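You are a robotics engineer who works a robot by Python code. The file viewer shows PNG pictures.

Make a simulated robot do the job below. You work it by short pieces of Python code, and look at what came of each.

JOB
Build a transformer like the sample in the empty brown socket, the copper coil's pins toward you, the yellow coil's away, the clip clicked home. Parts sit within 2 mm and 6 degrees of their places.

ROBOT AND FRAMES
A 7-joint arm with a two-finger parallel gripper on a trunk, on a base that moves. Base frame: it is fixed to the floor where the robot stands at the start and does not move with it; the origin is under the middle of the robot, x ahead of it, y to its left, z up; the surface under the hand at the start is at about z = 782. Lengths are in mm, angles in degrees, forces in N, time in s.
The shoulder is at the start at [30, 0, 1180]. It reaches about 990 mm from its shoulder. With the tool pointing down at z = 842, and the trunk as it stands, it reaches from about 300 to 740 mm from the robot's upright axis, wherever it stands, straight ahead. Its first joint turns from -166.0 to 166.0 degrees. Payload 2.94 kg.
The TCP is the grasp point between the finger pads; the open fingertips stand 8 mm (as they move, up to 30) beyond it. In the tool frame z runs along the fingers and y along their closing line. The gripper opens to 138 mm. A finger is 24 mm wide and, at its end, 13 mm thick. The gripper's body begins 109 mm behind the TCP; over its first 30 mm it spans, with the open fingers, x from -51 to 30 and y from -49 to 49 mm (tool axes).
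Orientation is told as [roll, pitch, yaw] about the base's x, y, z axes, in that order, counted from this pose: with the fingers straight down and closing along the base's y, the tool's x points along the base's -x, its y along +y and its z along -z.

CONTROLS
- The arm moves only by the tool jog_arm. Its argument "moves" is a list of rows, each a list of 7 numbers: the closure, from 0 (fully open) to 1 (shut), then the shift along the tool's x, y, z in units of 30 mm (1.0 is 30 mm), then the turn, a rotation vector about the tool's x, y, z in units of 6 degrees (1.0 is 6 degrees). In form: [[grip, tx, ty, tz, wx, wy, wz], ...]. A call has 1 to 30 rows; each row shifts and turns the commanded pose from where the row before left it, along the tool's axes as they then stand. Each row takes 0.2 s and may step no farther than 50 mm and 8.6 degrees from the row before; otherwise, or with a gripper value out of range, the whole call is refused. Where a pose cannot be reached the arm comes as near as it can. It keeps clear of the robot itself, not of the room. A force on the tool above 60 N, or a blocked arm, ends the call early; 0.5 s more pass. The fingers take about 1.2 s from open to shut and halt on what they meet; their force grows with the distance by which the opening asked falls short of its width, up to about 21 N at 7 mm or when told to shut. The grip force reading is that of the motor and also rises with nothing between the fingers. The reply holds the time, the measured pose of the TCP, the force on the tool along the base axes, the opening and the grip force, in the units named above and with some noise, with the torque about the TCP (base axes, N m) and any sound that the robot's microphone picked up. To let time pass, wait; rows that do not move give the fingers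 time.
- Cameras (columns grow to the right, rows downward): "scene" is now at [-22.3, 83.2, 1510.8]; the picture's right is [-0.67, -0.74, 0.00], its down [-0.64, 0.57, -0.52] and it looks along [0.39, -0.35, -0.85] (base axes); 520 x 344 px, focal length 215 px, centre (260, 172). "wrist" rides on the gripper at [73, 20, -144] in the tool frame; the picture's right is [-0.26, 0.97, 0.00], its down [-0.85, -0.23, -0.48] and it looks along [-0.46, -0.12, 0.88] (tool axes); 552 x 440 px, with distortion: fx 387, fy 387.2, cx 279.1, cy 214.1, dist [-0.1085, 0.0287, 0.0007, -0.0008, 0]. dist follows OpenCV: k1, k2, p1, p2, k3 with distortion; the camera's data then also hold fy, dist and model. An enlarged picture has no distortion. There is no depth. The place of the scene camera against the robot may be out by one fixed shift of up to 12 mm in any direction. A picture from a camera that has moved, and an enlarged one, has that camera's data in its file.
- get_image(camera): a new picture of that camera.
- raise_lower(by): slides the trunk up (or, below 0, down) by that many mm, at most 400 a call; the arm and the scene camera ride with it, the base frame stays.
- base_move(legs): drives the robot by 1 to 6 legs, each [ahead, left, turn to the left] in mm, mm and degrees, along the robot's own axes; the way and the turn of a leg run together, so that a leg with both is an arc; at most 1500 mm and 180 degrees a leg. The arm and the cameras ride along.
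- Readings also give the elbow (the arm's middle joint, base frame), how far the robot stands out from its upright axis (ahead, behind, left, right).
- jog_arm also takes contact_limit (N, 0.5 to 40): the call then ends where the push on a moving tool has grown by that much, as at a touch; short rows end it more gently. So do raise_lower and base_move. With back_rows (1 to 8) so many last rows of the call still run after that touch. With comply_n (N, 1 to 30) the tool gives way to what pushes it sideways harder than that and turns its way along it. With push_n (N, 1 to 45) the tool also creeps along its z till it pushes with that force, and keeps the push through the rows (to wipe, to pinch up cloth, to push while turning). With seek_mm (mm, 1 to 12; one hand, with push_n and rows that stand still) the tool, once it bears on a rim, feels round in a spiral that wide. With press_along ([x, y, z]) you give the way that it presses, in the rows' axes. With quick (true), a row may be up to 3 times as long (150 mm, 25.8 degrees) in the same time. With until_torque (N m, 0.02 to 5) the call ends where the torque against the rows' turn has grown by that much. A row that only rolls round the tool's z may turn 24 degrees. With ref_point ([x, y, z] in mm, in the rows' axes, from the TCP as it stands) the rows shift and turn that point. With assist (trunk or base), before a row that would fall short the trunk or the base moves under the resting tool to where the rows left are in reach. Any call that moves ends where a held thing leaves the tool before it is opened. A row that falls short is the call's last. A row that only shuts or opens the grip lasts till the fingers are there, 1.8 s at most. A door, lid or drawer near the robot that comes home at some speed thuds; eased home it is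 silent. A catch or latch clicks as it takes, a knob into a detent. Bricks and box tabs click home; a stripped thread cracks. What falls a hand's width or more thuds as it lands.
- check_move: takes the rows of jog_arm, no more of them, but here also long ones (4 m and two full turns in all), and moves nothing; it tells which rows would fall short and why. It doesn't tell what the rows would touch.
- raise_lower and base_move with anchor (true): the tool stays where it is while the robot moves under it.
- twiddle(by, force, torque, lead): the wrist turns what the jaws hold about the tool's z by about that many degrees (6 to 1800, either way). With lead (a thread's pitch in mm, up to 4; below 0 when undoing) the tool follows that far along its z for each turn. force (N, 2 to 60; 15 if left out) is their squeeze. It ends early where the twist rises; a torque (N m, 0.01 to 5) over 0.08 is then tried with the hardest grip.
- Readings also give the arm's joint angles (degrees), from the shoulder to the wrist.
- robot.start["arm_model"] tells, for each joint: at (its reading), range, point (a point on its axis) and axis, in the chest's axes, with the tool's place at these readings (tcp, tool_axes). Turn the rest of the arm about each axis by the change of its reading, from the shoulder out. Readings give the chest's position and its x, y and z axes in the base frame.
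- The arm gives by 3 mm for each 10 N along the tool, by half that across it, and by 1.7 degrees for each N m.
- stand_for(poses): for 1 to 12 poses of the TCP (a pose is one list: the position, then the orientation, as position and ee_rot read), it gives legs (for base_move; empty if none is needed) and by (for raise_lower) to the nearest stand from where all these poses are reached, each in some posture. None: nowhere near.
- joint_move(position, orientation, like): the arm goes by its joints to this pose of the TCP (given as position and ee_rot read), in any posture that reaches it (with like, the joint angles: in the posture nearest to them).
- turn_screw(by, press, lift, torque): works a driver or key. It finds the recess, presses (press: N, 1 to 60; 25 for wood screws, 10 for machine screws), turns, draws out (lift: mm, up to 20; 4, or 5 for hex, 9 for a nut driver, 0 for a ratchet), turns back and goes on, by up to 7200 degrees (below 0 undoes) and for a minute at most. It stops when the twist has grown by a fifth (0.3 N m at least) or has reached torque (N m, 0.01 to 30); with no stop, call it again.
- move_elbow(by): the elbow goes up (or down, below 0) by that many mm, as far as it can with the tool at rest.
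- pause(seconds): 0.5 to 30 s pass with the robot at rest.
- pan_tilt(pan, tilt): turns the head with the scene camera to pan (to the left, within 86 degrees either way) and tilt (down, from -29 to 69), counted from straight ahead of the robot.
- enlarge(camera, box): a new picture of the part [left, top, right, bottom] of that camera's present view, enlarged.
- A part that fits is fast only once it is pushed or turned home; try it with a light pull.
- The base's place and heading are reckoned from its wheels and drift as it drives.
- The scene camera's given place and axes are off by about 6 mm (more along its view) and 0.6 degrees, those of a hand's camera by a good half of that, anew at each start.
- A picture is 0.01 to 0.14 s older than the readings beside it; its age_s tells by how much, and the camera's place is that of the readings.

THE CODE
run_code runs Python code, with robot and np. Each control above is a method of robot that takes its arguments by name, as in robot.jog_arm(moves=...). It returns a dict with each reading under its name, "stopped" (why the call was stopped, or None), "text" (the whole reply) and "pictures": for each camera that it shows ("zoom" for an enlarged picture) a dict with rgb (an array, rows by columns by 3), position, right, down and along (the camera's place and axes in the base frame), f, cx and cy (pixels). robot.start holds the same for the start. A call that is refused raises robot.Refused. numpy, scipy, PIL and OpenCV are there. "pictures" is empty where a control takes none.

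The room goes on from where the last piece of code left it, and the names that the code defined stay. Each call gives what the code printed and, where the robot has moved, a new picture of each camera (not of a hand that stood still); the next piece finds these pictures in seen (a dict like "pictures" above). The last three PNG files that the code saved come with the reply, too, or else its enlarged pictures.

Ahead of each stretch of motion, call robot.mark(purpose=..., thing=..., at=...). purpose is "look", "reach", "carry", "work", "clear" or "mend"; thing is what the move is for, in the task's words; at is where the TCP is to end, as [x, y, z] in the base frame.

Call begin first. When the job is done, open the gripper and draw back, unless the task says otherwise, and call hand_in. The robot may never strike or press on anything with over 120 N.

Request:
begin()

```text
The code runs in /workdir/runs/start0.
t: 0.0
position: [380.1, -206.2, 1051.0]
ee_rot: [0.0, 0.0, 0.0]
force: [0.1, -0.8, 0.6]
wrist_torque: [0.04, 0.0, 0.0]
width: 138.1
finger_force: 0.0
joint angles: [31.8, 13.4, 1.6, 116.7, -0.5, 49.8, -30.0]
elbow: [133.0, -61.6, 1519.9]
trunk travel left (down, up): [-400.0, 54.0]
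robot x, y, heading: [-2.2, -2.4, -0.1]
stands out: [433.0, 283.0, 283.0, 299.0]
chest position: [0.9, 0.1, 1180.2]
chest axes: [[1.0, 0.0, 0.0], [0.0, 1.0, 0.0], [0.0, 0.0, 1.0]]
head pan, tilt: [-41.9, 58.6]
at 0 s; pictures: scene, wrist
```

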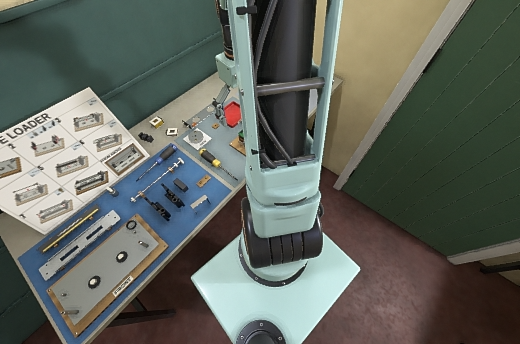

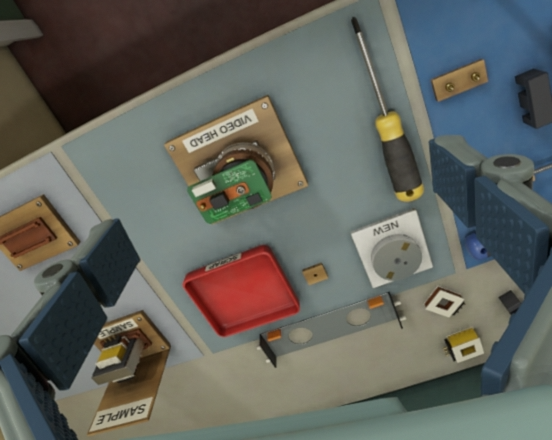

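```python
import numpy as np, cv2
from PIL import Image
print(robot.start.keys())
for k,v in robot.start['pictures'].items():
    print(k,{a:b for a,b in v.items() if a!='rgb'})
print(robot.start['arm_model'])
def enl(cam,box,name):
    r=robot.enlarge(camera=cam,box=box)
    p=r['pictures']['zoom']
    Image.fromarray(p['rgb']).save(name)
    print(name,p['rgb'].shape,{a:b for a,b in p.items() if a!='rgb'})
    return p
z1=enl('wrist',[0,180,220,440],'a.png')
z2=enl('wrist',[380,240,552,400],'b.png')
z3=enl('scene',[120,70,280,190],'c.png')
```

```text
dict_keys(['stopped', 'text', 't', 'position', 'ee_rot', 'force', 'wrist_torque', 'width', 'finger_force', 'joint angles', 'elbow', 'trunk travel left (down, up)', 'robot x, y, heading', 'stands out', 'chest position', 'chest axes', 'head pan, tilt', 'pictures', 'arm_model'])
scene {'position': array([ -22.3,   83.2, 1510.8]), 'right': array([-0.6682, -0.744 ,  0.    ]), 'down': array([-0.6351,  0.5703, -0.521 ]), 'along': array([ 0.3876, -0.3481, -0.8536]), 'f': 214.7, 'cx': 260.0, 'cy': 172.0, 'age_s': 0.039}
wrist {'position': array([ 307.2, -186.8, 1194.9]), 'right': array([ 2.624e-01,  9.650e-01, -3.000e-04]), 'down': array([ 0.8489, -0.2307,  0.4756]), 'along': array([ 0.4589, -0.1251, -0.8796]), 'f': 387.0, 'cx': 279.1, 'cy': 214.1, 'fy': 387.2, 'dist': array([-0.1085,  0.0287,  0.0007, -0.0008,  0.    ]), 'model': 'radial', 'age_s': 0.044}
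{'at': [31.81, 13.42, 1.58, 116.74, -0.49, 49.84, -29.96], 'range': [[-164.0, 164.0], [-84.0, 118.0], [-147.0, 147.0], [2.0, 147.0], [-164.0, 164.0], [-115.0, 115.0], [-172.0, 172.0]], 'point': [[30.0, 0.0, -140.0], [30.0, 0.0, 0.0], [51.3, -13.2, 105.1], [129.8, -60.8, 342.2], [222.9, -114.8, 296.2], [380.5, -205.7, 142.7], [380.5, -205.7, 72.7]], 'axis': [[0.0, 0.0, -1.0], [0.5272, 0.8498, 0.0], [0.1972, -0.1223, 0.9727], [0.5041, 0.8636, 0.0064], [0.6622, -0.3818, -0.6448], [0.4994, 0.8664, -0.0001], [0.0, -0.0001, -1.0]], 'slides': [False, False, False, False, False, False, False], 'tcp': [380.5, -205.7, -129.3], 'tool_axes': [[-1.0, 0.0, 0.0], [0.0, 1.0, -0.0001], [0.0, -0.0001, -1.0]]}
a.png (443, 552, 3) {'position': array([ 307.2, -186.8, 1194.9]), 'right': array([ 2.624e-01,  9.650e-01, -3.000e-04]), 'down': array([ 0.8489, -0.2307,  0.4756]), 'along': array([ 0.4589, -0.1251, -0.8796]), 'f': 610.5, 'cx': 486.4, 'cy': 56.9, 'age_s': 0.044}
b.png (443, 552, 3) {'position': array([ 307.2, -186.8, 1194.9]), 'right': array([ 2.624e-01,  9.650e-01, -3.000e-04]), 'down': array([ 0.8489, -0.2307,  0.4756]), 'along': array([ 0.4589, -0.1251, -0.8796]), 'f': 986.1, 'cx': -228.5, 'cy': -66.5, 'age_s': 0.044}
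c.png (344, 520, 3) {'position': array([ -22.3,   83.2, 1510.8]), 'right': array([-0.6682, -0.744 ,  0.    ]), 'down': array([-0.6351,  0.5703, -0.521 ]), 'along': array([ 0.3876, -0.3481, -0.8536]), 'f': 615.4, 'cx': 432.0, 'cy': 292.4, 'age_s': 0.039}
at 0 s; pictures: a.png, b.png, c.png
```

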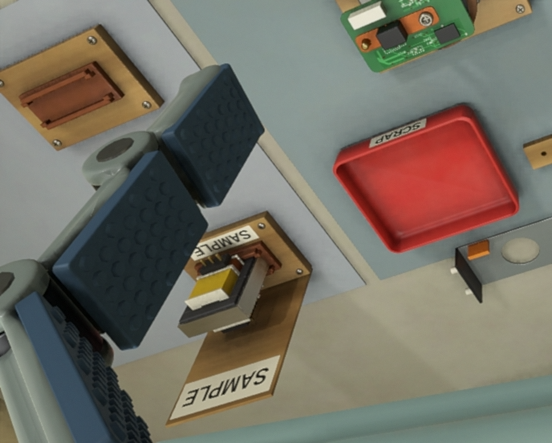

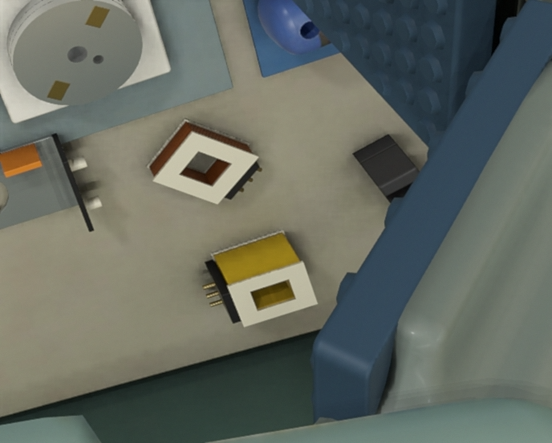

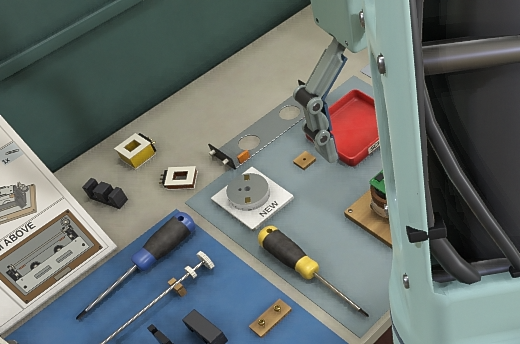

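```python
def ray(p,u,v):
    if 'dist' in p:
        K=np.array([[p['f'],0,p['cx']],[0,p.get('fy',p['f']),p['cy']],[0,0,1]])
        xy=cv2.undistortPointsIter(np.array([[[u,v]]],float),K,np.array(p['dist']),None,None,(3,50,1e-9))[0,0]
    else:
        xy=np.array([(u-p['cx'])/p['f'],(v-p['cy'])/p['f']])
    d=p['along']+xy[0]*p['right']+xy[1]*p['down']
    return np.array(p['position']),d/np.linalg.norm(d)
def onz(p,u,v,z):
    o,d=ray(p,u,v); return o+d*(z-o[2])/d[2]
def proj(p,P):
    P=np.array(P,float)-p['position']
    x=P@p['right']/(P@p['along']); y=P@p['down']/(P@p['along'])
    if 'dist' in p:
        k1,k2,p1,p2,k3=p['dist']; r2=x*x+y*y; s=1+k1*r2+k2*r2*r2+k3*r2**3
        x,y=x*s+2*p1*x*y+p2*(r2+2*x*x), y*s+p1*(r2+2*y*y)+2*p2*x*y
    return np.array([p['cx']+p['f']*x,p['cy']+p.get('fy',p['f'])*y])
np.set_printoptions(precision=1,suppress=True)
print('socket',onz(z1,70,95,795),'sample',onz(z1,235,270,795))
print('copper',onz(z2,205,163,797),onz(z3,180,176,797),'yellow',onz(z2,272,294,805),onz(z3,134,146,805),'E',onz(z3,104,192,790))
z4=enl('scene',[130,110,190,150],'a.png')
z5=enl('wrist',[80,295,185,400],'b.png')
z6=enl('wrist',[0,185,95,280],'c.png')
```

```text
socket [ 463.9 -562.2  795. ] sample [ 669.9 -524.8  795. ]
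copper [706.5 -59.8 797. ] [716.4 -59.8 797. ] yellow [805.7 -31.9 805. ] [811.8 -36.3 805. ] E [772.4  41.4 790. ]
a.png (344, 520, 3) {'position': array([ -22.3,   83.2, 1510.8]), 'right': array([-0.7, -0.7,  0. ]), 'down': array([-0.6,  0.6, -0.5]), 'along': array([ 0.4, -0.3, -0.9]), 'f': 1846.3, 'cx': 1120.0, 'cy': 533.2, 'age_s': 0.039}
b.png (443, 552, 3) {'position': array([ 307.2, -186.8, 1194.9]), 'right': array([ 0.3,  1. , -0. ]), 'down': array([ 0.8, -0.2,  0.5]), 'along': array([ 0.5, -0.1, -0.9]), 'f': 1509.2, 'cx': 869.1, 'cy': -318.5, 'age_s': 0.044}
c.png (443, 552, 3) {'position': array([ 307.2, -186.8, 1194.9]), 'right': array([ 0.3,  1. , -0. ]), 'down': array([ 0.8, -0.2,  0.5]), 'along': array([ 0.5, -0.1, -0.9]), 'f': 1708.8, 'cx': 1342.9, 'cy': 136.1, 'age_s': 0.044}
at 0 s; pictures: a.png, b.png, c.png
```

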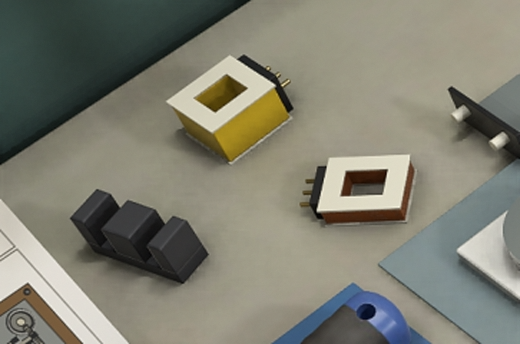

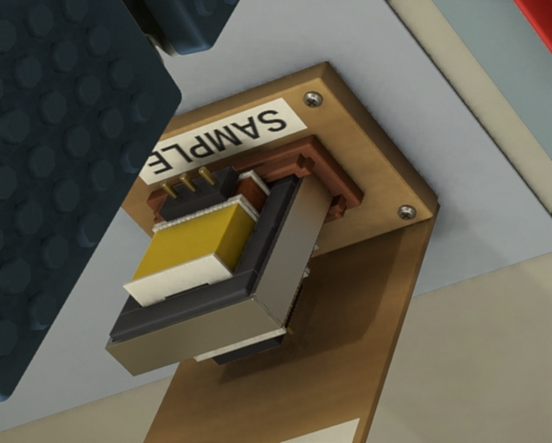

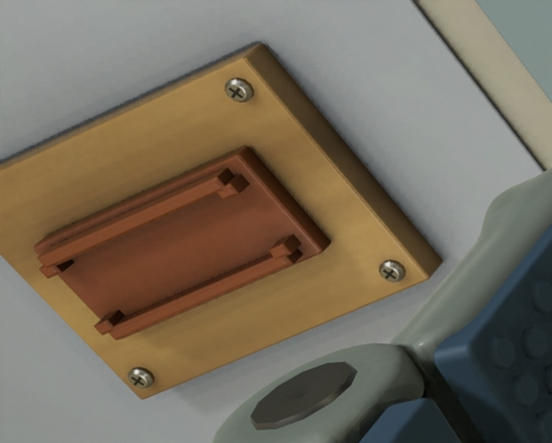

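```python
z4=enl('scene',[0,80,160,200],'a.png')
z5=enl('scene',[100,140,250,250],'b.png')
z6=enl('scene',[0,190,190,344],'c.png')
```

```text
a.png (344, 520, 3) {'position': array([ -22.3,   83.2, 1510.8]), 'right': array([-0.7, -0.7,  0. ]), 'down': array([-0.6,  0.6, -0.5]), 'along': array([ 0.4, -0.3, -0.9]), 'f': 615.4, 'cx': 745.3, 'cy': 263.7, 'age_s': 0.039}
b.png (344, 520, 3) {'position': array([ -22.3,   83.2, 1510.8]), 'right': array([-0.7, -0.7,  0. ]), 'down': array([-0.6,  0.6, -0.5]), 'along': array([ 0.4, -0.3, -0.9]), 'f': 671.4, 'cx': 525.8, 'cy': 100.1, 'age_s': 0.039}
c.png (344, 520, 3) {'position': array([ -22.3,   83.2, 1510.8]), 'right': array([-0.7, -0.7,  0. ]), 'down': array([-0.6,  0.6, -0.5]), 'along': array([ 0.4, -0.3, -0.9]), 'f': 479.6, 'cx': 580.8, 'cy': -40.2, 'age_s': 0.039}
at 0 s; pictures: a.png, b.png, c.png
```

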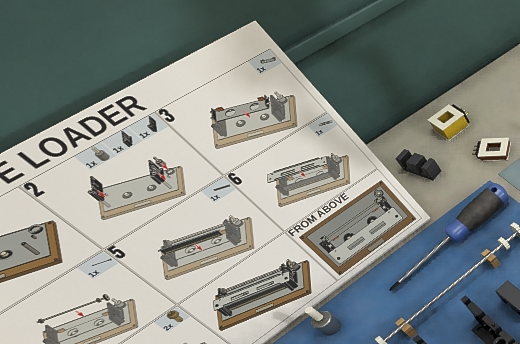

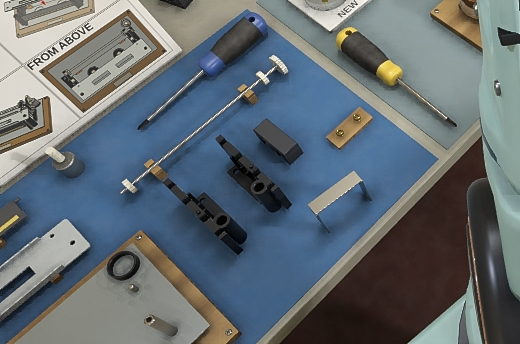

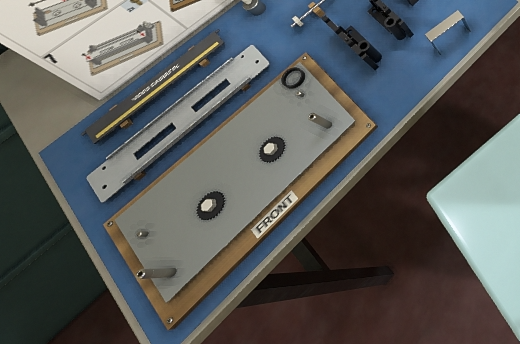

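```python
zc=enl('scene',[183,186,219,220],'a.png')
zi=enl('scene',[165,170,201,200],'b.png')
zi2=enl('wrist',[490,50,552,145],'c.png')
```

```text
a.png (344, 520, 3) {'position': array([ -22.3,   83.2, 1510.8]), 'right': array([-0.7, -0.7,  0. ]), 'down': array([-0.6,  0.6, -0.5]), 'along': array([ 0.4, -0.3, -0.9]), 'f': 2172.1, 'cx': 856.9, 'cy': -141.6, 'age_s': 0.039}
b.png (344, 520, 3) {'position': array([ -22.3,   83.2, 1510.8]), 'right': array([-0.7, -0.7,  0. ]), 'down': array([-0.6,  0.6, -0.5]), 'along': array([ 0.4, -0.3, -0.9]), 'f': 2461.8, 'cx': 1142.9, 'cy': 22.9, 'age_s': 0.039}
c.png (443, 552, 3) {'position': array([ 307.2, -186.8, 1194.9]), 'right': array([ 0.3,  1. , -0. ]), 'down': array([ 0.8, -0.2,  0.5]), 'along': array([ 0.5, -0.1, -0.9]), 'f': 1637.1, 'cx': -752.5, 'cy': 746.1, 'age_s': 0.044}
at 0 s; pictures: a.png, b.png, c.png
```

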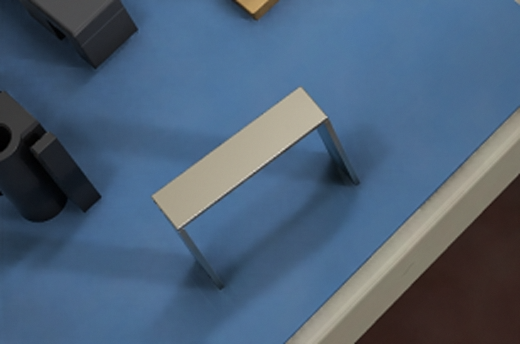

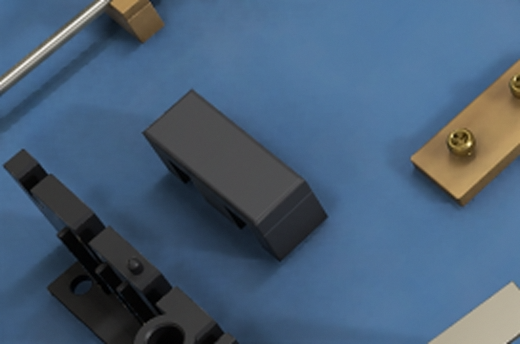

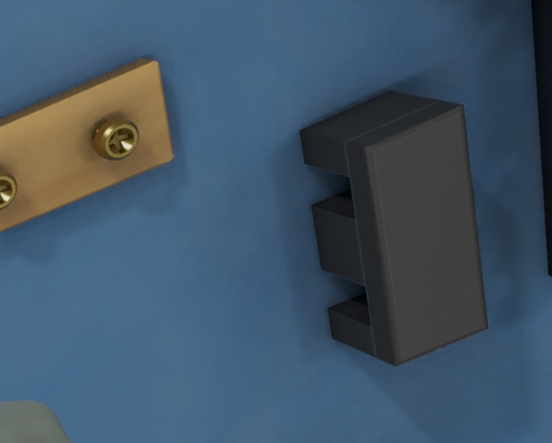

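```python
S=robot.start['pictures']['scene']; W=robot.start['pictures']['wrist']
Image.fromarray(S['rgb']).resize((1560,1032),Image.LANCZOS).save('a.png')
Image.fromarray(W['rgb']).resize((1104,880),Image.LANCZOS).save('b.png')
for uv in [(245,187),(160,266),(85,342),(335,80),(215,72),(0,240)]:
    print(uv,onz(S,*uv,782))
for uv in [(0,172),(365,0),(180,85)]:
    print('w',uv,onz(W,*uv,782))
print('clip top',[onz(zc,*uv,830) for uv in [(153,198),(301,87),(327,117),(178,229)]], 'feet',[onz(zc,*uv,783) for uv in [(221,289),(358,184)]])
print('E2 top',[onz(zi,*uv,808) for uv in [(143,132),(192,89),(306,181),(257,225)]])
print('E2 top',[onz(zi2,*uv,808) for uv in [(364,147),(464,104),(488,328),(396,365)]])
print('socket plate',[onz(z6,*uv,792) for uv in []])
z7=enl('scene',[90,230,370,344],'c.png')
```

```text
(245, 187) [ 297.  -126.7  782. ]
(160, 266) [261.2 250.4 782. ]
(85, 342) [224.9 491.8 782. ]
(335, 80) [ 470.6 -902.3  782. ]
(215, 72) [ 960.  -462.9  782. ]
(0, 240) [690.1 608.  782. ]
w (0, 172) [ 378.5 -555.   782. ]
w (365, 0) [ 318.3 -104.2  782. ]
w (180, 85) [ 347.6 -305.1  782. ]
clip top [array([345.3,  70.2, 830. ]), array([346.2,  10. , 830. ]), array([330.9,   9.8, 830. ]), array([330.3,  70. , 830. ])] feet [array([325.5,  70.1, 783. ]), array([326. ,  11.5, 783. ])]
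E2 top [array([483.4,  66.7, 808. ]), array([486.9,  46.4, 808. ]), array([432.4,  36.8, 808. ]), array([429.2,  56.9, 808. ])]
E2 top [array([427.3,  39.9, 808. ]), array([423.6,  60.8, 808. ]), array([477.6,  70.2, 808. ]), array([481.2,  49.7, 808. ])]
socket plate []
c.png (344, 520, 3) {'position': array([ -22.3,   83.2, 1510.8]), 'right': array([-0.7, -0.7,  0. ]), 'down': array([-0.6,  0.6, -0.5]), 'along': array([ 0.4, -0.3, -0.9]), 'f': 398.7, 'cx': 315.7, 'cy': 24.6, 'age_s': 0.039}
at 0 s; pictures: a.png, b.png, c.png
```

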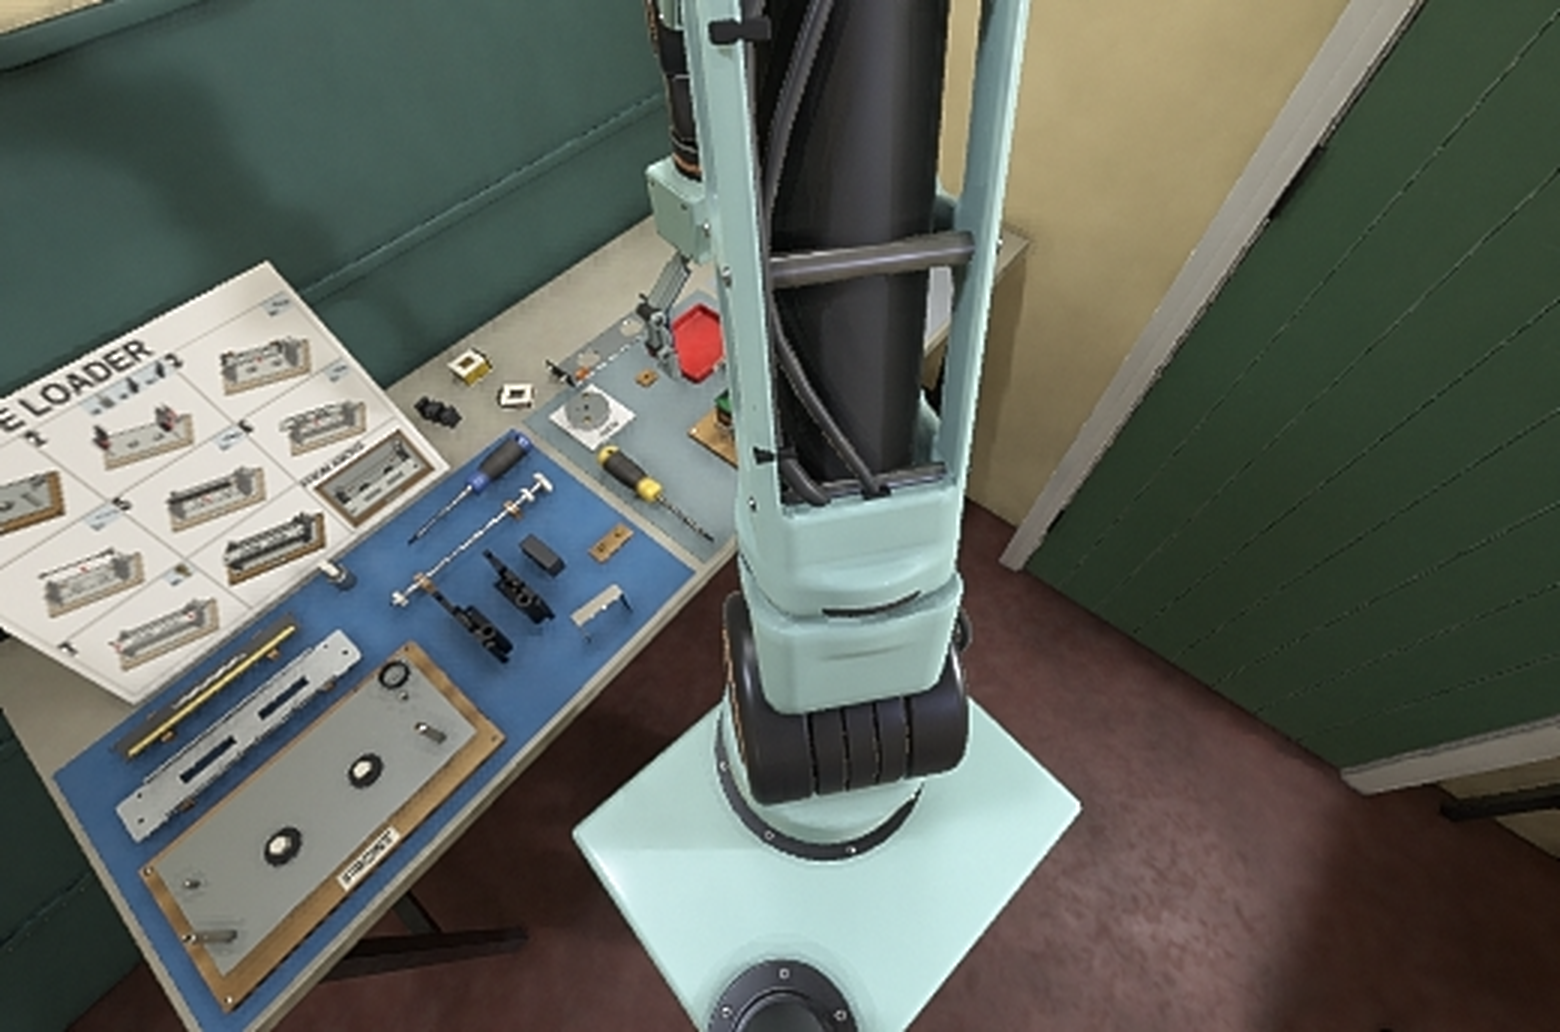

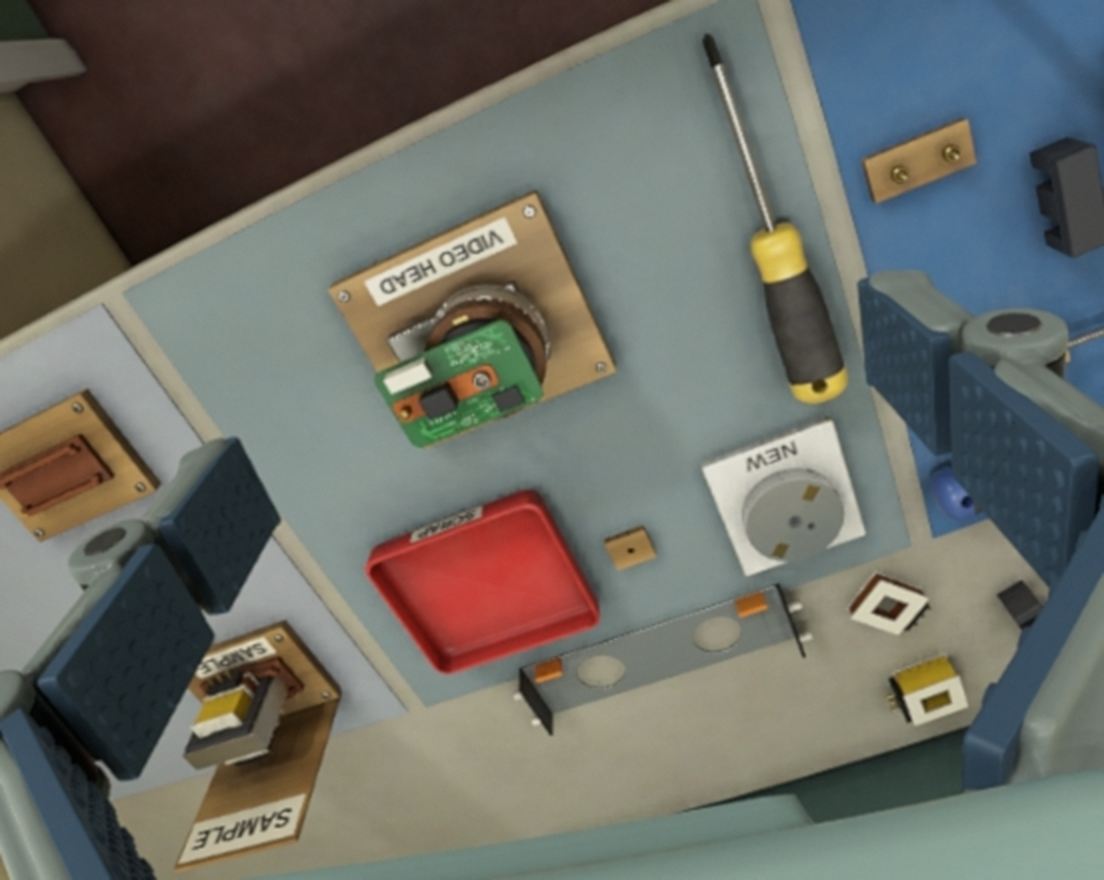

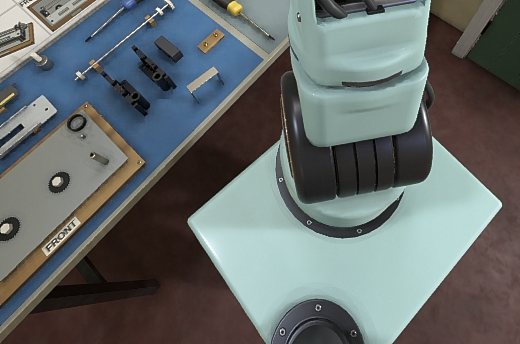

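```python
for z in [980,1000,1020,1040]:
    print(z,onz(S,191.5,277,z),onz(S,360,268,z))
print('foot',onz(S,175,311,30),onz(S,115,320,30),onz(S,135,300,30))
zE=enl('scene',[132,124,160,148],'a.png')
zs=enl('wrist',[0,190,90,275],'b.png')
zm=enl('wrist',[85,305,175,395],'c.png')
poses=[[772,41,800,0,0,0],[808,-34,800,0,0,0],[808,-34,900,0,0,0],[710,-60,795,0,0,0],[455,53,800,0,0,0],[338,40,820,0,0,0],[464,-562,810,0,0,8]]
try:
    print(robot.stand_for(poses=poses))
except Exception as e: print(e)
```

```text
980 [116.7 163.7 980. ] [-123.7 -131.6  980. ]
1000 [ 111.4  160.7 1000. ] [-119.9 -123.5 1000. ]
1020 [ 106.2  157.7 1020. ] [-116.1 -115.4 1020. ]
1040 [ 101.   154.6 1040. ] [-112.3 -107.3 1040. ]
foot [277.3 475.7  30. ] [467.4 751.7  30. ] [483.9 623.9  30. ]
a.png (344, 520, 3) {'position': array([ -22.3,   83.2, 1510.8]), 'right': array([-0.7, -0.7,  0. ]), 'down': array([-0.6,  0.6, -0.5]), 'along': array([ 0.4, -0.3, -0.9]), 'f': 3077.2, 'cx': 1894.0, 'cy': 688.0, 'age_s': 0.039}
b.png (443, 552, 3) {'position': array([ 307.2, -186.8, 1194.9]), 'right': array([ 0.3,  1. , -0. ]), 'down': array([ 0.8, -0.2,  0.5]), 'along': array([ 0.5, -0.1, -0.9]), 'f': 1910.2, 'cx': 1481.6, 'cy': 126.0, 'age_s': 0.044}
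c.png (443, 552, 3) {'position': array([ 307.2, -186.8, 1194.9]), 'right': array([ 0.3,  1. , -0. ]), 'down': array([ 0.8, -0.2,  0.5]), 'along': array([ 0.5, -0.1, -0.9]), 'f': 1757.5, 'cx': 977.3, 'cy': -417.7, 'age_s': 0.044}
{'stopped': None, 'text': 'legs: [[300.0, -150.0, 0.0]]\nby: -400.0', 'legs': [[300.0, -150.0, 0.0]], 'by': -400.0, 'pictures': {}}
at 0 s; pictures: scene, wrist, a.png, b.png, c.png
```

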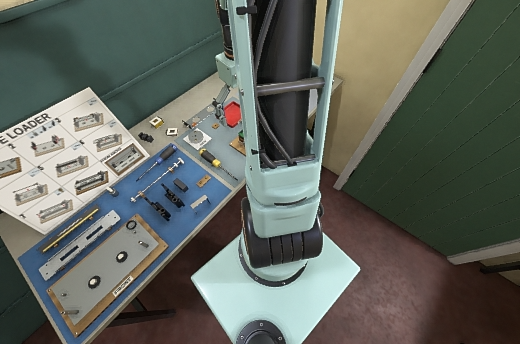

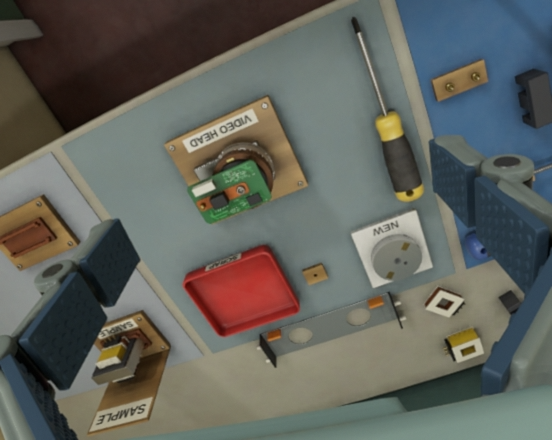

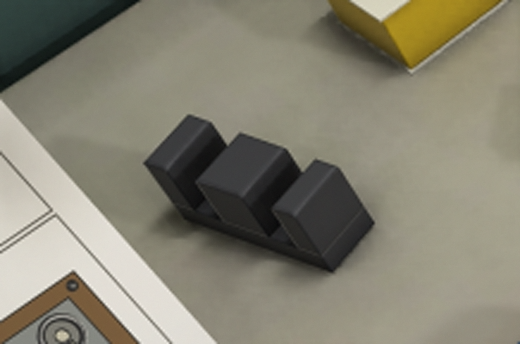

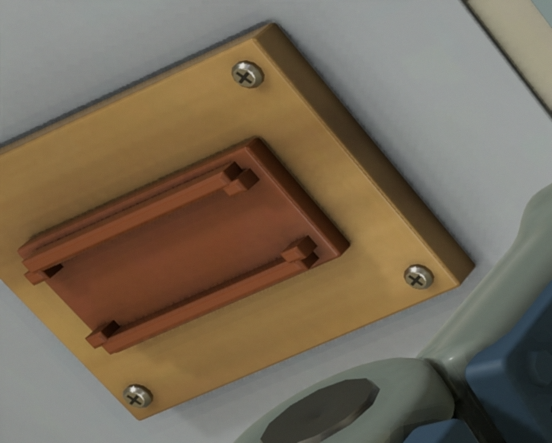

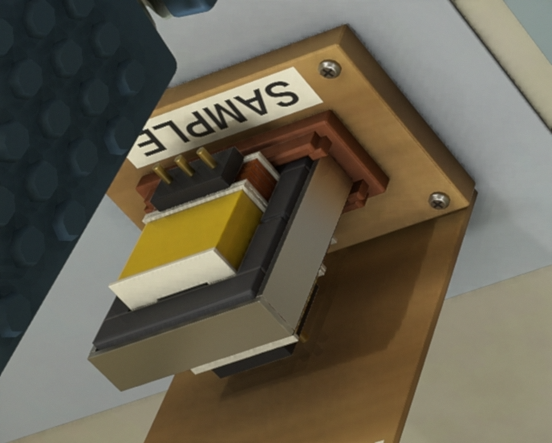

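```python
from scipy.spatial.transform import Rotation as Rot
from scipy.optimize import least_squares
def head(a,b): d=np.array(b)-np.array(a); return np.degrees(np.arctan2(d[1],d[0])),np.linalg.norm(d[:2])
P=[onz(zE,*uv,809.5) for uv in [(145,162),(191,115),(339,166),(293,218)]]
print('E1',P,np.mean(P,0),head(P[3],P[0]),head(P[2],P[1]),head(P[0],P[1]))
b=onz(S,149,155,784);print('board br',b)
for z in [850,900,950,1000]: print(z,onz(S,89,87,z), head(b,onz(S,89,87,z)))
# socket plate
P=[onz(zs,*uv,794) for uv in [(254,36),(459,286),(138,419)]];print(P,head(P[0],P[1]),head(P[2],P[1]))
P=[onz(zs,*uv,800) for uv in [(20,258),(246,148),(337,255)]];print(P,head(P[0],P[1]),head(P[1],P[2]))
P=[onz(z2,*uv,797) for uv in [(153,179),(192,131),(259,157),(219,204)]];print('cu',P,np.mean(P,0),head(P[0],P[1]),head(P[1],P[2]))
P=[onz(z2,*uv,806) for uv in [(227,286),(302,261),(317,303),(244,326)]];print('ye',P,np.mean(P,0),head(P[0],P[1]),head(P[1],P[2]))
zcu=enl('wrist',[420,282,470,322],'a.png')
zye=enl('wrist',[437,324,487,368],'b.png')
zcs=enl('scene',[146,112,184,142],'c.png')
```

```text
E1 [array([781.2,  62.4, 809.5]), array([789.4,  43.8, 809.5]), array([741.1,  20.1, 809.5]), array([731.8,  39.6, 809.5])] [760.9  41.5 809.5] (np.float64(24.72512599583841), np.float64(54.42121105418857)) (np.float64(26.143217915156885), np.float64(53.7583022839464)) (np.float64(-66.25427556609628), np.float64(20.32278294527669))
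board br [678.6  75.5 784. ]
850 [1173.3  102.3  850. ] (np.float64(3.097694029664754), np.float64(495.46315607433627))
900 [1082.8  100.8  900. ] (np.float64(3.5853564831852323), np.float64(405.0664431361215))
950 [992.4  99.4 950. ] (np.float64(4.353106280986051), np.float64(314.7159301510487))
1000 [ 901.9   97.9 1000. ] (np.float64(5.738655667896806), np.float64(224.46741196622594))
[array([ 418.5, -513.3,  794. ]), array([ 493.2, -502.4,  794. ]), array([ 508.3, -604. ,  794. ])] (np.float64(8.254025380783213), np.float64(75.5217969124852)) (np.float64(98.461302269818), np.float64(102.69877627594359))
[array([ 455. , -597.1,  800. ]), array([ 442.3, -526.6,  800. ]), array([ 474.5, -521.9,  800. ])] (np.float64(100.21519835043003), np.float64(71.60180755855967)) (np.float64(8.339909027387998), np.float64(32.57765531497141))
cu [array([710.6, -87.1, 797. ]), array([683., -65., 797.]), array([709.8, -32.3, 797. ]), array([737.8, -54.3, 797. ])] [710.3 -59.7 797. ] (np.float64(141.30753659984674), np.float64(35.36772565466329)) (np.float64(50.58661052649441), np.float64(42.24317370487744))
ye [array([791.4, -56.3, 806. ]), array([782.4, -15.8, 806. ]), array([818.4,  -8.1, 806. ]), array([826.8, -48.5, 806. ])] [804.7 -32.2 806. ] (np.float64(102.45234834793759), np.float64(41.487222061335714)) (np.float64(11.970931235219865), np.float64(36.77344925390229))
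a.png (443, 552, 3) {'position': array([ 307.2, -186.8, 1194.9]), 'right': array([ 0.3,  1. , -0. ]), 'down': array([ 0.8, -0.2,  0.5]), 'along': array([ 0.5, -0.1, -0.9]), 'f': 3932.7, 'cx': -1458.4, 'cy': -696.4, 'age_s': 0.044}
b.png (443, 552, 3) {'position': array([ 307.2, -186.8, 1194.9]), 'right': array([ 0.3,  1. , -0. ]), 'down': array([ 0.8, -0.2,  0.5]), 'along': array([ 0.5, -0.1, -0.9]), 'f': 3541.0, 'cx': -1464.9, 'cy': -1031.9, 'age_s': 0.044}
c.png (344, 520, 3) {'position': array([ -22.3,   83.2, 1510.8]), 'right': array([-0.7, -0.7,  0. ]), 'down': array([-0.6,  0.6, -0.5]), 'along': array([ 0.4, -0.3, -0.9]), 'f': 2461.8, 'cx': 1349.3, 'cy': 688.0, 'age_s': 0.039}
at 0 s; pictures: a.png, b.png, c.png
```

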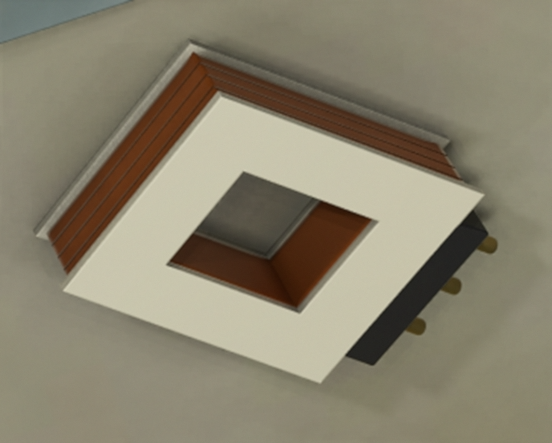

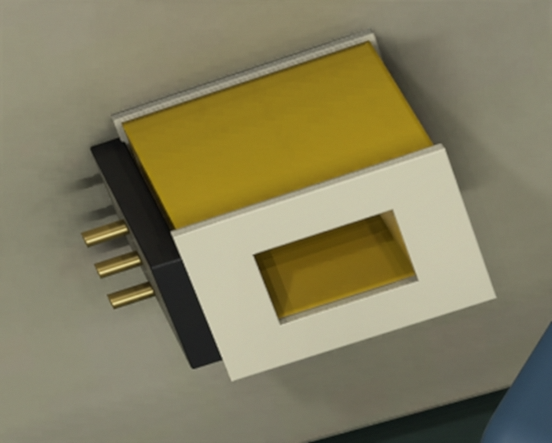

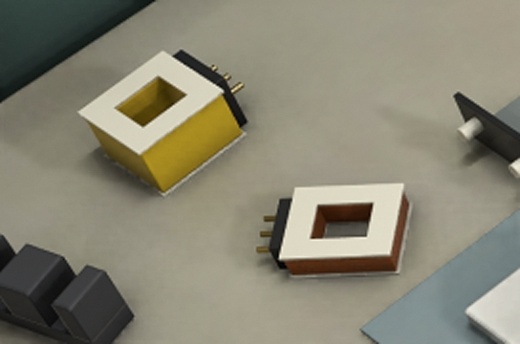

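```python
start_views=dict(z1=z1,z2=z2,zs=zs,zm=zm,zE=zE,zc=zc,zi=zi,zi2=zi2,zcu=zcu,zye=zye,zcs=zcs)
robot.mark(purpose='reach',thing='lower E core (stand from which all parts and the socket are in reach)',at=[551,-410,1051])
r=robot.base_move(legs=[[126,-271,8.3]])
print(r['text'])
```

```text
t: 3.1
position: [550.6, -409.2, 1049.7]
ee_rot: [0.0, 0.0, 7.7]
force: [-0.6, -0.6, -0.4]
wrist_torque: [-0.01, -0.04, 0.05]
width: 138.1
finger_force: 0.1
joint angles: [31.8, 13.4, 1.6, 116.7, -0.5, 49.9, -30.0]
elbow: [280.0, -297.5, 1519.6]
trunk travel left (down, up): [-400.0, 54.0]
robot x, y, heading: [143.3, -258.4, 7.5]
stands out: [433.0, 283.0, 283.0, 298.0]
chest position: [145.1, -256.3, 1179.2]
chest axes: [[0.9909, 0.1348, 0.0002], [-0.1348, 0.9909, -0.0002], [-0.0002, 0.0002, 1.0]]
head pan, tilt: [-41.9, 58.6]
at 3 s; pictures: scene, wrist
```

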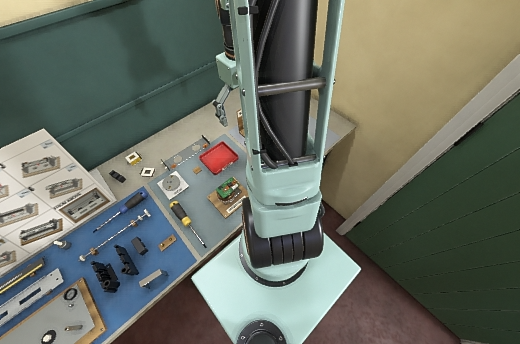

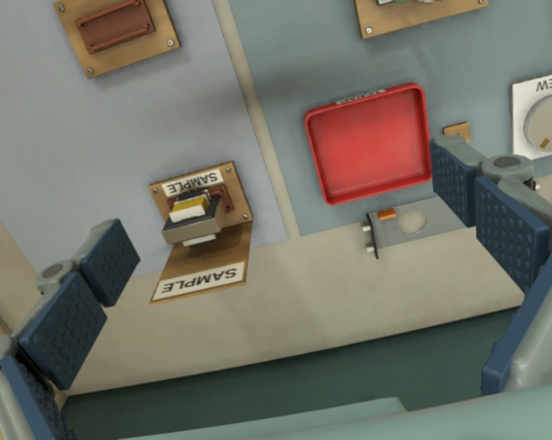

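```python
S1=seen['scene'];W1=seen['wrist']
print({a:b for a,b in W1.items() if a!='rgb'})
zm1=enl('wrist',[145,165,250,255],'a.png')
zs1=enl('wrist',[60,0,170,85],'b.png')
zp1=enl('scene',[85,140,165,195],'c.png')
g=robot.get_image(camera='wrist'); print(g.keys(), g['text'])
```

```text
{'position': array([ 475.9, -400.7, 1196.2]), 'right': array([0.1, 1. , 0. ]), 'down': array([ 0.9, -0.1,  0.5]), 'along': array([ 0.5, -0.1, -0.9]), 'f': 387.0, 'cx': 279.1, 'cy': 214.1, 'fy': 387.2, 'dist': array([-0.1,  0. ,  0. , -0. ,  0. ]), 'model': 'radial', 'age_s': 0.02}
a.png (443, 552, 3) {'position': array([ 475.9, -400.7, 1196.2]), 'right': array([0.1, 1. , 0. ]), 'down': array([ 0.9, -0.1,  0.5]), 'along': array([ 0.5, -0.1, -0.9]), 'f': 1878.3, 'cx': 676.6, 'cy': 241.8, 'age_s': 0.02}
b.png (443, 552, 3) {'position': array([ 475.9, -400.7, 1196.2]), 'right': array([0.1, 1. , 0. ]), 'down': array([ 0.9, -0.1,  0.5]), 'along': array([ 0.5, -0.1, -0.9]), 'f': 1748.5, 'cx': 1054.9, 'cy': 1035.1, 'age_s': 0.02}
c.png (344, 520, 3) {'position': array([ 112.1, -177.5, 1510.8]), 'right': array([-0.6, -0.8,  0. ]), 'down': array([-0.7,  0.5, -0.5]), 'along': array([ 0.4, -0.3, -0.9]), 'f': 1342.8, 'cx': 1104.4, 'cy': 200.1, 'age_s': 0.016}
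dict_keys(['stopped', 'text', 'taken', 'pictures']) taken
at 3 s; pictures: a.png, b.png, c.png
```

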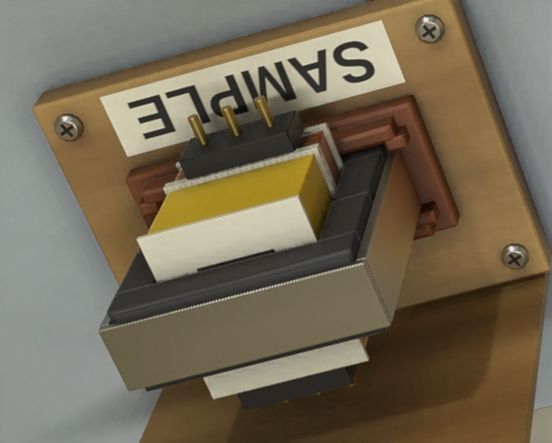

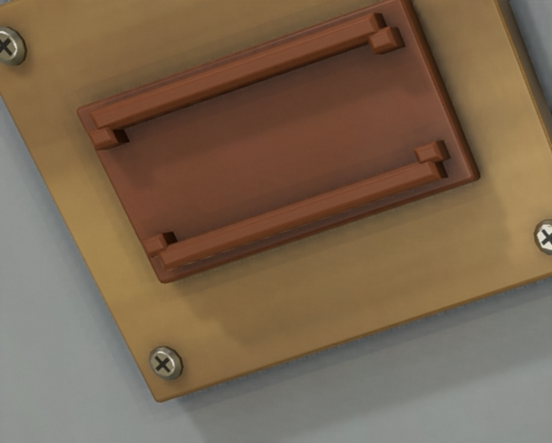

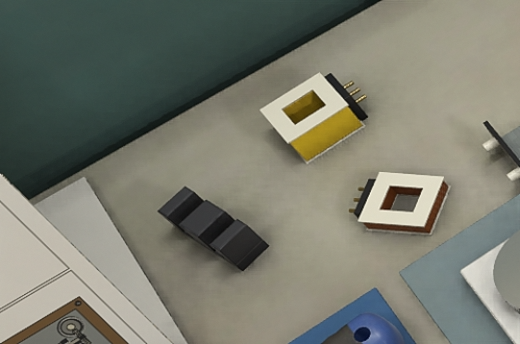

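```python
np.set_printoptions(precision=2,suppress=True)
L=[]
for i in range(8):
    p=robot.get_image(camera='wrist')['pictures']['wrist']
    L.append(np.r_[p['position'],p['right']*1000,p['along']*1000])
    print(L[-1])
def tri(obs):
    A=np.zeros((3,3));b=np.zeros(3)
    for p,u,v in obs:
        o,d=ray(p,u,v);M=np.eye(3)-np.outer(d,d);A+=M;b+=M@o
    X=np.linalg.solve(A,b)
    return X,[float(np.round(np.linalg.norm(np.cross(X-ray(p,u,v)[0],ray(p,u,v)[1])),2)) for p,u,v in obs]
print('screw',tri([(zm,330,69),(zm1,430,29)]),tri([(zm,439,201),(zm1,514,257)]))
print('clip top',tri([(zm,259,299),(zm1,364,261)]),tri([(zm,89,357),(zm1,100,331)]),tri([(zm,120,389),(zm1,130,390)]))
print('yellow top',tri([(zm,109,285),(zm1,138,236)]),tri([(zm,212,252),(zm1,299,197)]))
print('sock screw',tri([(zs,137,398),(zs1,165,362)]),tri([(zs,418,277),(zs1,549,237)]))
print('sock base',tri([(zs,337,255),(zs1,474,177)]),tri([(zs,20,258),(zs1,80,110)]))
```

```text
[ 475.9 -400.7 1196.2  130.1  991.5    0.6  472.   -61.3 -879.4]
[ 475.9 -400.7 1196.2  130.1  991.5    0.6  472.   -61.3 -879.4]
[ 475.9 -400.7 1196.2  130.1  991.5    0.6  472.   -61.3 -879.4]
[ 475.9 -400.7 1196.2  130.1  991.5    0.6  472.   -61.3 -879.4]
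[ 475.9 -400.7 1196.2  130.1  991.5    0.6  472.   -61.3 -879.4]
[ 475.9 -400.7 1196.2  130.1  991.5    0.6  472.   -61.3 -879.4]
[ 475.9 -400.7 1196.2  130.1  991.5    0.6  472.   -61.3 -879.4]
[ 475.9 -400.7 1196.2  130.1  991.5    0.6  472.   -61.3 -879.4]
screw (array([ 628.5 , -478.23,  793.91]), [1.06, 1.06]) (array([ 690.12, -469.35,  793.48]), [1.02, 1.02])
clip top (array([ 653.58, -489.86,  855.81]), [1.18, 1.18]) (array([ 663.55, -548.96,  855.03]), [0.97, 0.97]) (array([ 678.28, -546.52,  855.53]), [1.23, 1.23])
yellow top (array([ 647.42, -538.79,  844.97]), [0.82, 0.82]) (array([ 641.98, -502.64,  846.12]), [1.09, 1.09])
sock screw (array([ 501.79, -597.63,  796.04]), [0.69, 0.69]) (array([ 488.46, -509.6 ,  794.79]), [0.97, 0.97])
sock base (array([ 475.2 , -520.43,  800.54]), [1.3, 1.3]) (array([ 454.06, -593.26,  803.24]), [0.47, 0.47])
at 3 s; pictures: none, as the robot has not moved
```

```python
zb=enl('scene',[20,115,140,215],'a.png')
zh=enl('scene',[180,20,280,135],'b.png')
zE1=enl('scene',[103,164,133,188],'c.png')
```

```text
a.png (344, 520, 3) {'position': array([ 112.1, -177.5, 1510.8]), 'right': array([-0.56, -0.83,  0.  ]), 'down': array([-0.71,  0.48, -0.52]), 'along': array([ 0.43, -0.29, -0.85]), 'f': 738.5, 'cx': 879.2, 'cy': 196.1, 'age_s': 0.016}
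b.png (344, 520, 3) {'position': array([ 112.1, -177.5, 1510.8]), 'right': array([-0.56, -0.83,  0.  ]), 'down': array([-0.71,  0.48, -0.52]), 'along': array([ 0.43, -0.29, -0.85]), 'f': 642.2, 'cx': 349.7, 'cy': 454.7, 'age_s': 0.016}
c.png (344, 520, 3) {'position': array([ 112.1, -177.5, 1510.8]), 'right': array([-0.56, -0.83,  0.  ]), 'down': array([-0.71,  0.48, -0.52]), 'along': array([ 0.43, -0.29, -0.85]), 'f': 3077.2, 'cx': 2295.3, 'cy': 114.7, 'age_s': 0.016}
at 3 s; pictures: a.png, b.png, c.png
```

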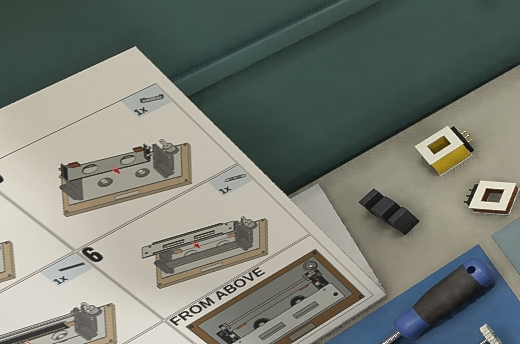

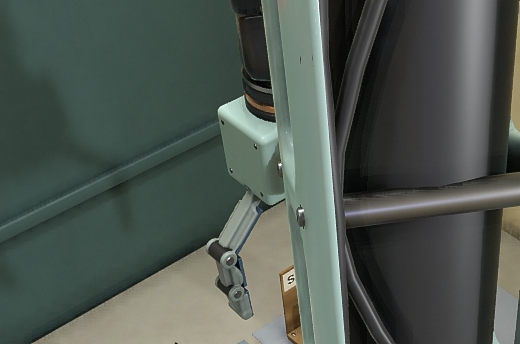

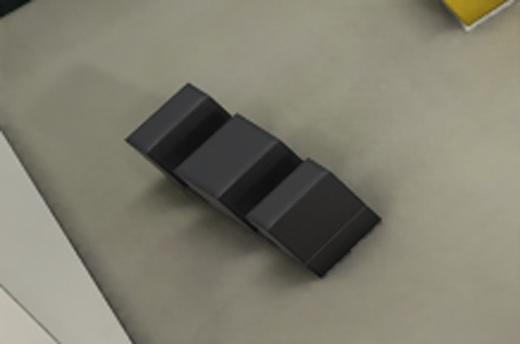

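```python
print('board top',tri([(S,89,87),(zb,135,46)]),'bottom',tri([(S,149,154.5),(zb,386,294)]))
print('E1',tri([(zE,145,162),(zE1,125,140)]),tri([(zE,191,115),(zE1,189,83)]),tri([(zE,333,271),(zE1,322,278)]),tri([(zE,375,224),(zE1,382,220)]))
for z in [780,782]:
    print(z,onz(zE1,322,278,z),onz(zE1,382,220,z))
P=[onz(zE1,*uv,808) for uv in [(125,140),(189,83),(331,175),(266,233)]];print(P,np.mean(P,0),head(P[3],P[0]),head(P[2],P[1]))
R0=np.diag([-1.,1,-1])
def Rof(rpy): return Rot.from_euler('xyz',rpy,degrees=True).as_matrix()@R0
def rpyof(R): return Rot.from_matrix(R@R0.T).as_euler('xyz',degrees=True)
def Rtool(yaw,tilt=0):
    # tilt>0: wrist leans to the camera's side
    return Rot.from_euler('z',yaw,degrees=True).as_matrix()@Rot.from_euler('y',-tilt,degrees=True).as_matrix()@R0
print(Rtool(0,20))
from scipy.interpolate import PchipInterpolator
def rows_between(p0,R0_,samples):
    rows=[];p=np.array(p0,float);R=R0_
    for q,Rq,g in samples:
        t=R.T@(np.array(q)-p)/30; w=np.degrees(Rot.from_matrix(R.T@Rq).as_rotvec())/6
        rows.append([float(np.clip(g,0,1))]+[float(x) for x in t]+[float(x) for x in w]); p=np.array(q,float);R=Rq
    return rows
def plan(wps,vmax=45,wmax=8,ease=True,nmin=1):
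    # wps: rows of [x,y,z,yaw,tilt,grip]; smooth path through them
    W_=np.array(wps,float)
    d=np.maximum(np.linalg.norm(np.diff(W_[:,:3],axis=0),axis=1)/vmax,np.linalg.norm(np.diff(W_[:,3:5],axis=0),axis=1)/wmax)
    d=np.maximum(d,1e-3); s=np.r_[0,np.cumsum(d)]
    f=PchipInterpolator(s,W_,axis=0)
    ss=np.linspace(0,s[-1],600);F=f(ss)
    dd=np.maximum(np.linalg.norm(np.diff(F[:,:3],axis=0),axis=1)/vmax,np.linalg.norm(np.diff(F[:,3:5],axis=0),axis=1)/wmax)+1e-9
    c=np.r_[0,np.cumsum(dd)];T=c[-1]
    n=max(nmin,int(np.ceil(T+(1.0 if ease else 0))))
    wgt=np.ones(n)
    if ease and n>=3: wgt[0]=.55;wgt[-1]=.45
    u=np.cumsum(wgt)/wgt.sum()*T
    Q=f(np.interp(u,c,ss))
    return [(q[:3],Rtool(q[3],q[4]),q[5]) for q in Q]
```

```text
board top (array([ 817.82,   96.79, 1047.4 ]), [0.84, 0.84]) bottom (array([665.87,  73.77, 796.97]), [1.93, 1.93])
E1 (array([782.08,  62.68, 809.98]), [1.0, 1.0]) (array([791.48,  44.06, 809.13]), [1.16, 1.16]) (array([732.48,  38.96, 784.62]), [0.82, 0.82]) (array([742.44,  20.74, 783.24]), [0.99, 0.99])
780 [737.45  40.78 780.  ] [746.48  22.13 780.  ]
782 [735.74  40.18 782.  ] [744.74  21.58 782.  ]
[array([785.29,  63.92, 808.  ]), array([794.11,  45.05, 808.  ]), array([743.54,  21.63, 808.  ]), array([735.27,  40.72, 808.  ])] [764.55  42.83 808.  ] (np.float64(24.879946474576506), np.float64(55.13822346503393)) (np.float64(24.84530591993845), np.float64(55.73763810568327))
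[[-0.94  0.    0.34]
 [ 0.    1.    0.  ]
 [-0.34  0.   -0.94]]
at 3 s; pictures: none, as the robot has not moved
```

```python
class St: pass
st=St(); st.p=np.array([550.4,-409.6,1050.5]); st.yaw=7.7; st.tilt=0.; st.g=0.; st.R=Rtool(7.7,0); st.log=[]
def cur(): return [*st.p,st.yaw,st.tilt,st.g]
def go(wps,vmax=45,wmax=8,check=False,extra=[],ease=True,nmin=1,**kw):
    sm=plan([cur()]+[list(w) for w in wps],vmax,wmax,ease,nmin)
    sm+= [(sm[-1][0],sm[-1][1],g) for g in extra]
    rows=rows_between(st.p,st.R,sm)
    if check:
        print(len(rows),robot.check_move(moves=rows)['text']); return
    r=robot.jog_arm(moves=rows,**kw)
    w=wps[-1]; st.p=np.array(w[:3],float); st.yaw=w[3]; st.tilt=w[4]; st.g=sm[-1][2]; st.R=Rtool(st.yaw,st.tilt)
    st.r=r; st.log.append((st.p.copy(),st.R.copy(),r))
    print(r['text'])
    print('rows',len(rows),'meas-cmd',np.array(r['position'])-st.p,np.degrees(Rot.from_matrix(Rof(r['ee_rot'])@st.R.T).as_rotvec()))
    return r
wp=[[700,-130,975,85,14,0.4],[773.6,17.1,877.4,115,20,0.45]]
go(wp,check=True)
```

```text
16 every row is in reach
at 3 s; pictures: scene, wrist
```

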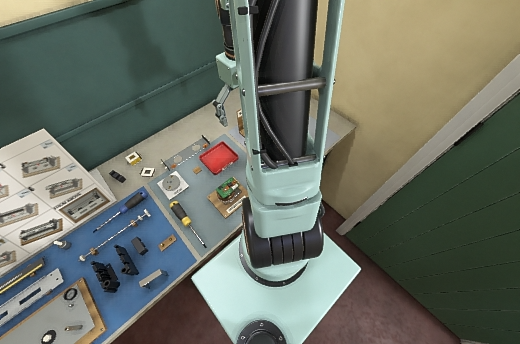

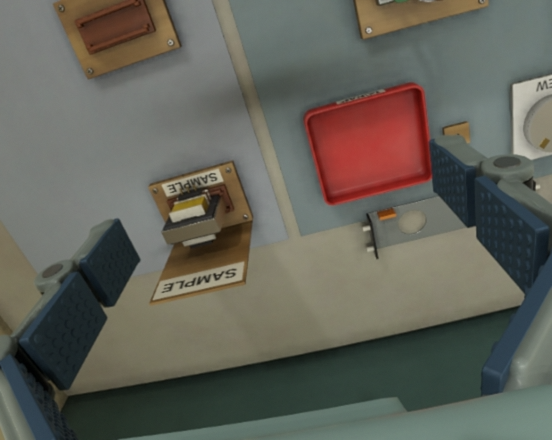

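```python
fo_l=enl('wrist',[65,205,160,315],'a.png'); fo_r=enl('wrist',[415,125,500,235],'b.png')
robot.mark(purpose='reach',thing='lower E core',at=[765,36,821])
r=go(wp)
```

```text
a.png (443, 552, 3) {'position': array([ 475.9, -400.7, 1196.2]), 'right': array([0.13, 0.99, 0.  ]), 'down': array([ 0.87, -0.11,  0.48]), 'along': array([ 0.47, -0.06, -0.88]), 'f': 1500.9, 'cx': 940.2, 'cy': 36.7, 'age_s': 0.02}
b.png (443, 552, 3) {'position': array([ 475.9, -400.7, 1196.2]), 'right': array([0.13, 0.99, 0.  ]), 'down': array([ 0.87, -0.11,  0.48]), 'along': array([ 0.47, -0.06, -0.88]), 'f': 1496.2, 'cx': -436.1, 'cy': 359.3, 'age_s': 0.02}
t: 6.8
position: [775.3, 17.3, 879.2]
ee_rot: [-0.2, -20.0, 115.2]
force: [-0.1, 0.8, -0.2]
wrist_torque: [0.01, -0.03, -0.01]
width: 76.0
finger_force: 0.1
joint angles: [4.3, 71.2, 30.5, 52.9, -10.2, 62.7, -95.1]
elbow: [525.1, -214.8, 1268.5]
joints allow a turn about the tool's z of: [290.0, -90.0]
trunk travel left (down, up): [-400.0, 54.0]
robot x, y, heading: [143.4, -258.6, 7.6]
stands out: [732.0, 283.0, 283.0, 283.0]
chest position: [145.4, -256.7, 1179.2]
chest axes: [[0.9909, 0.1349, 0.0], [-0.1349, 0.9909, -0.0001], [0.0, 0.0001, 1.0]]
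head pan, tilt: [-41.9, 58.6]
rows 16 meas-cmd [1.7 0.2 1.8] [ 0.08 -0.17  0.13]
at 7 s; pictures: scene, wrist, a.png, b.png
```

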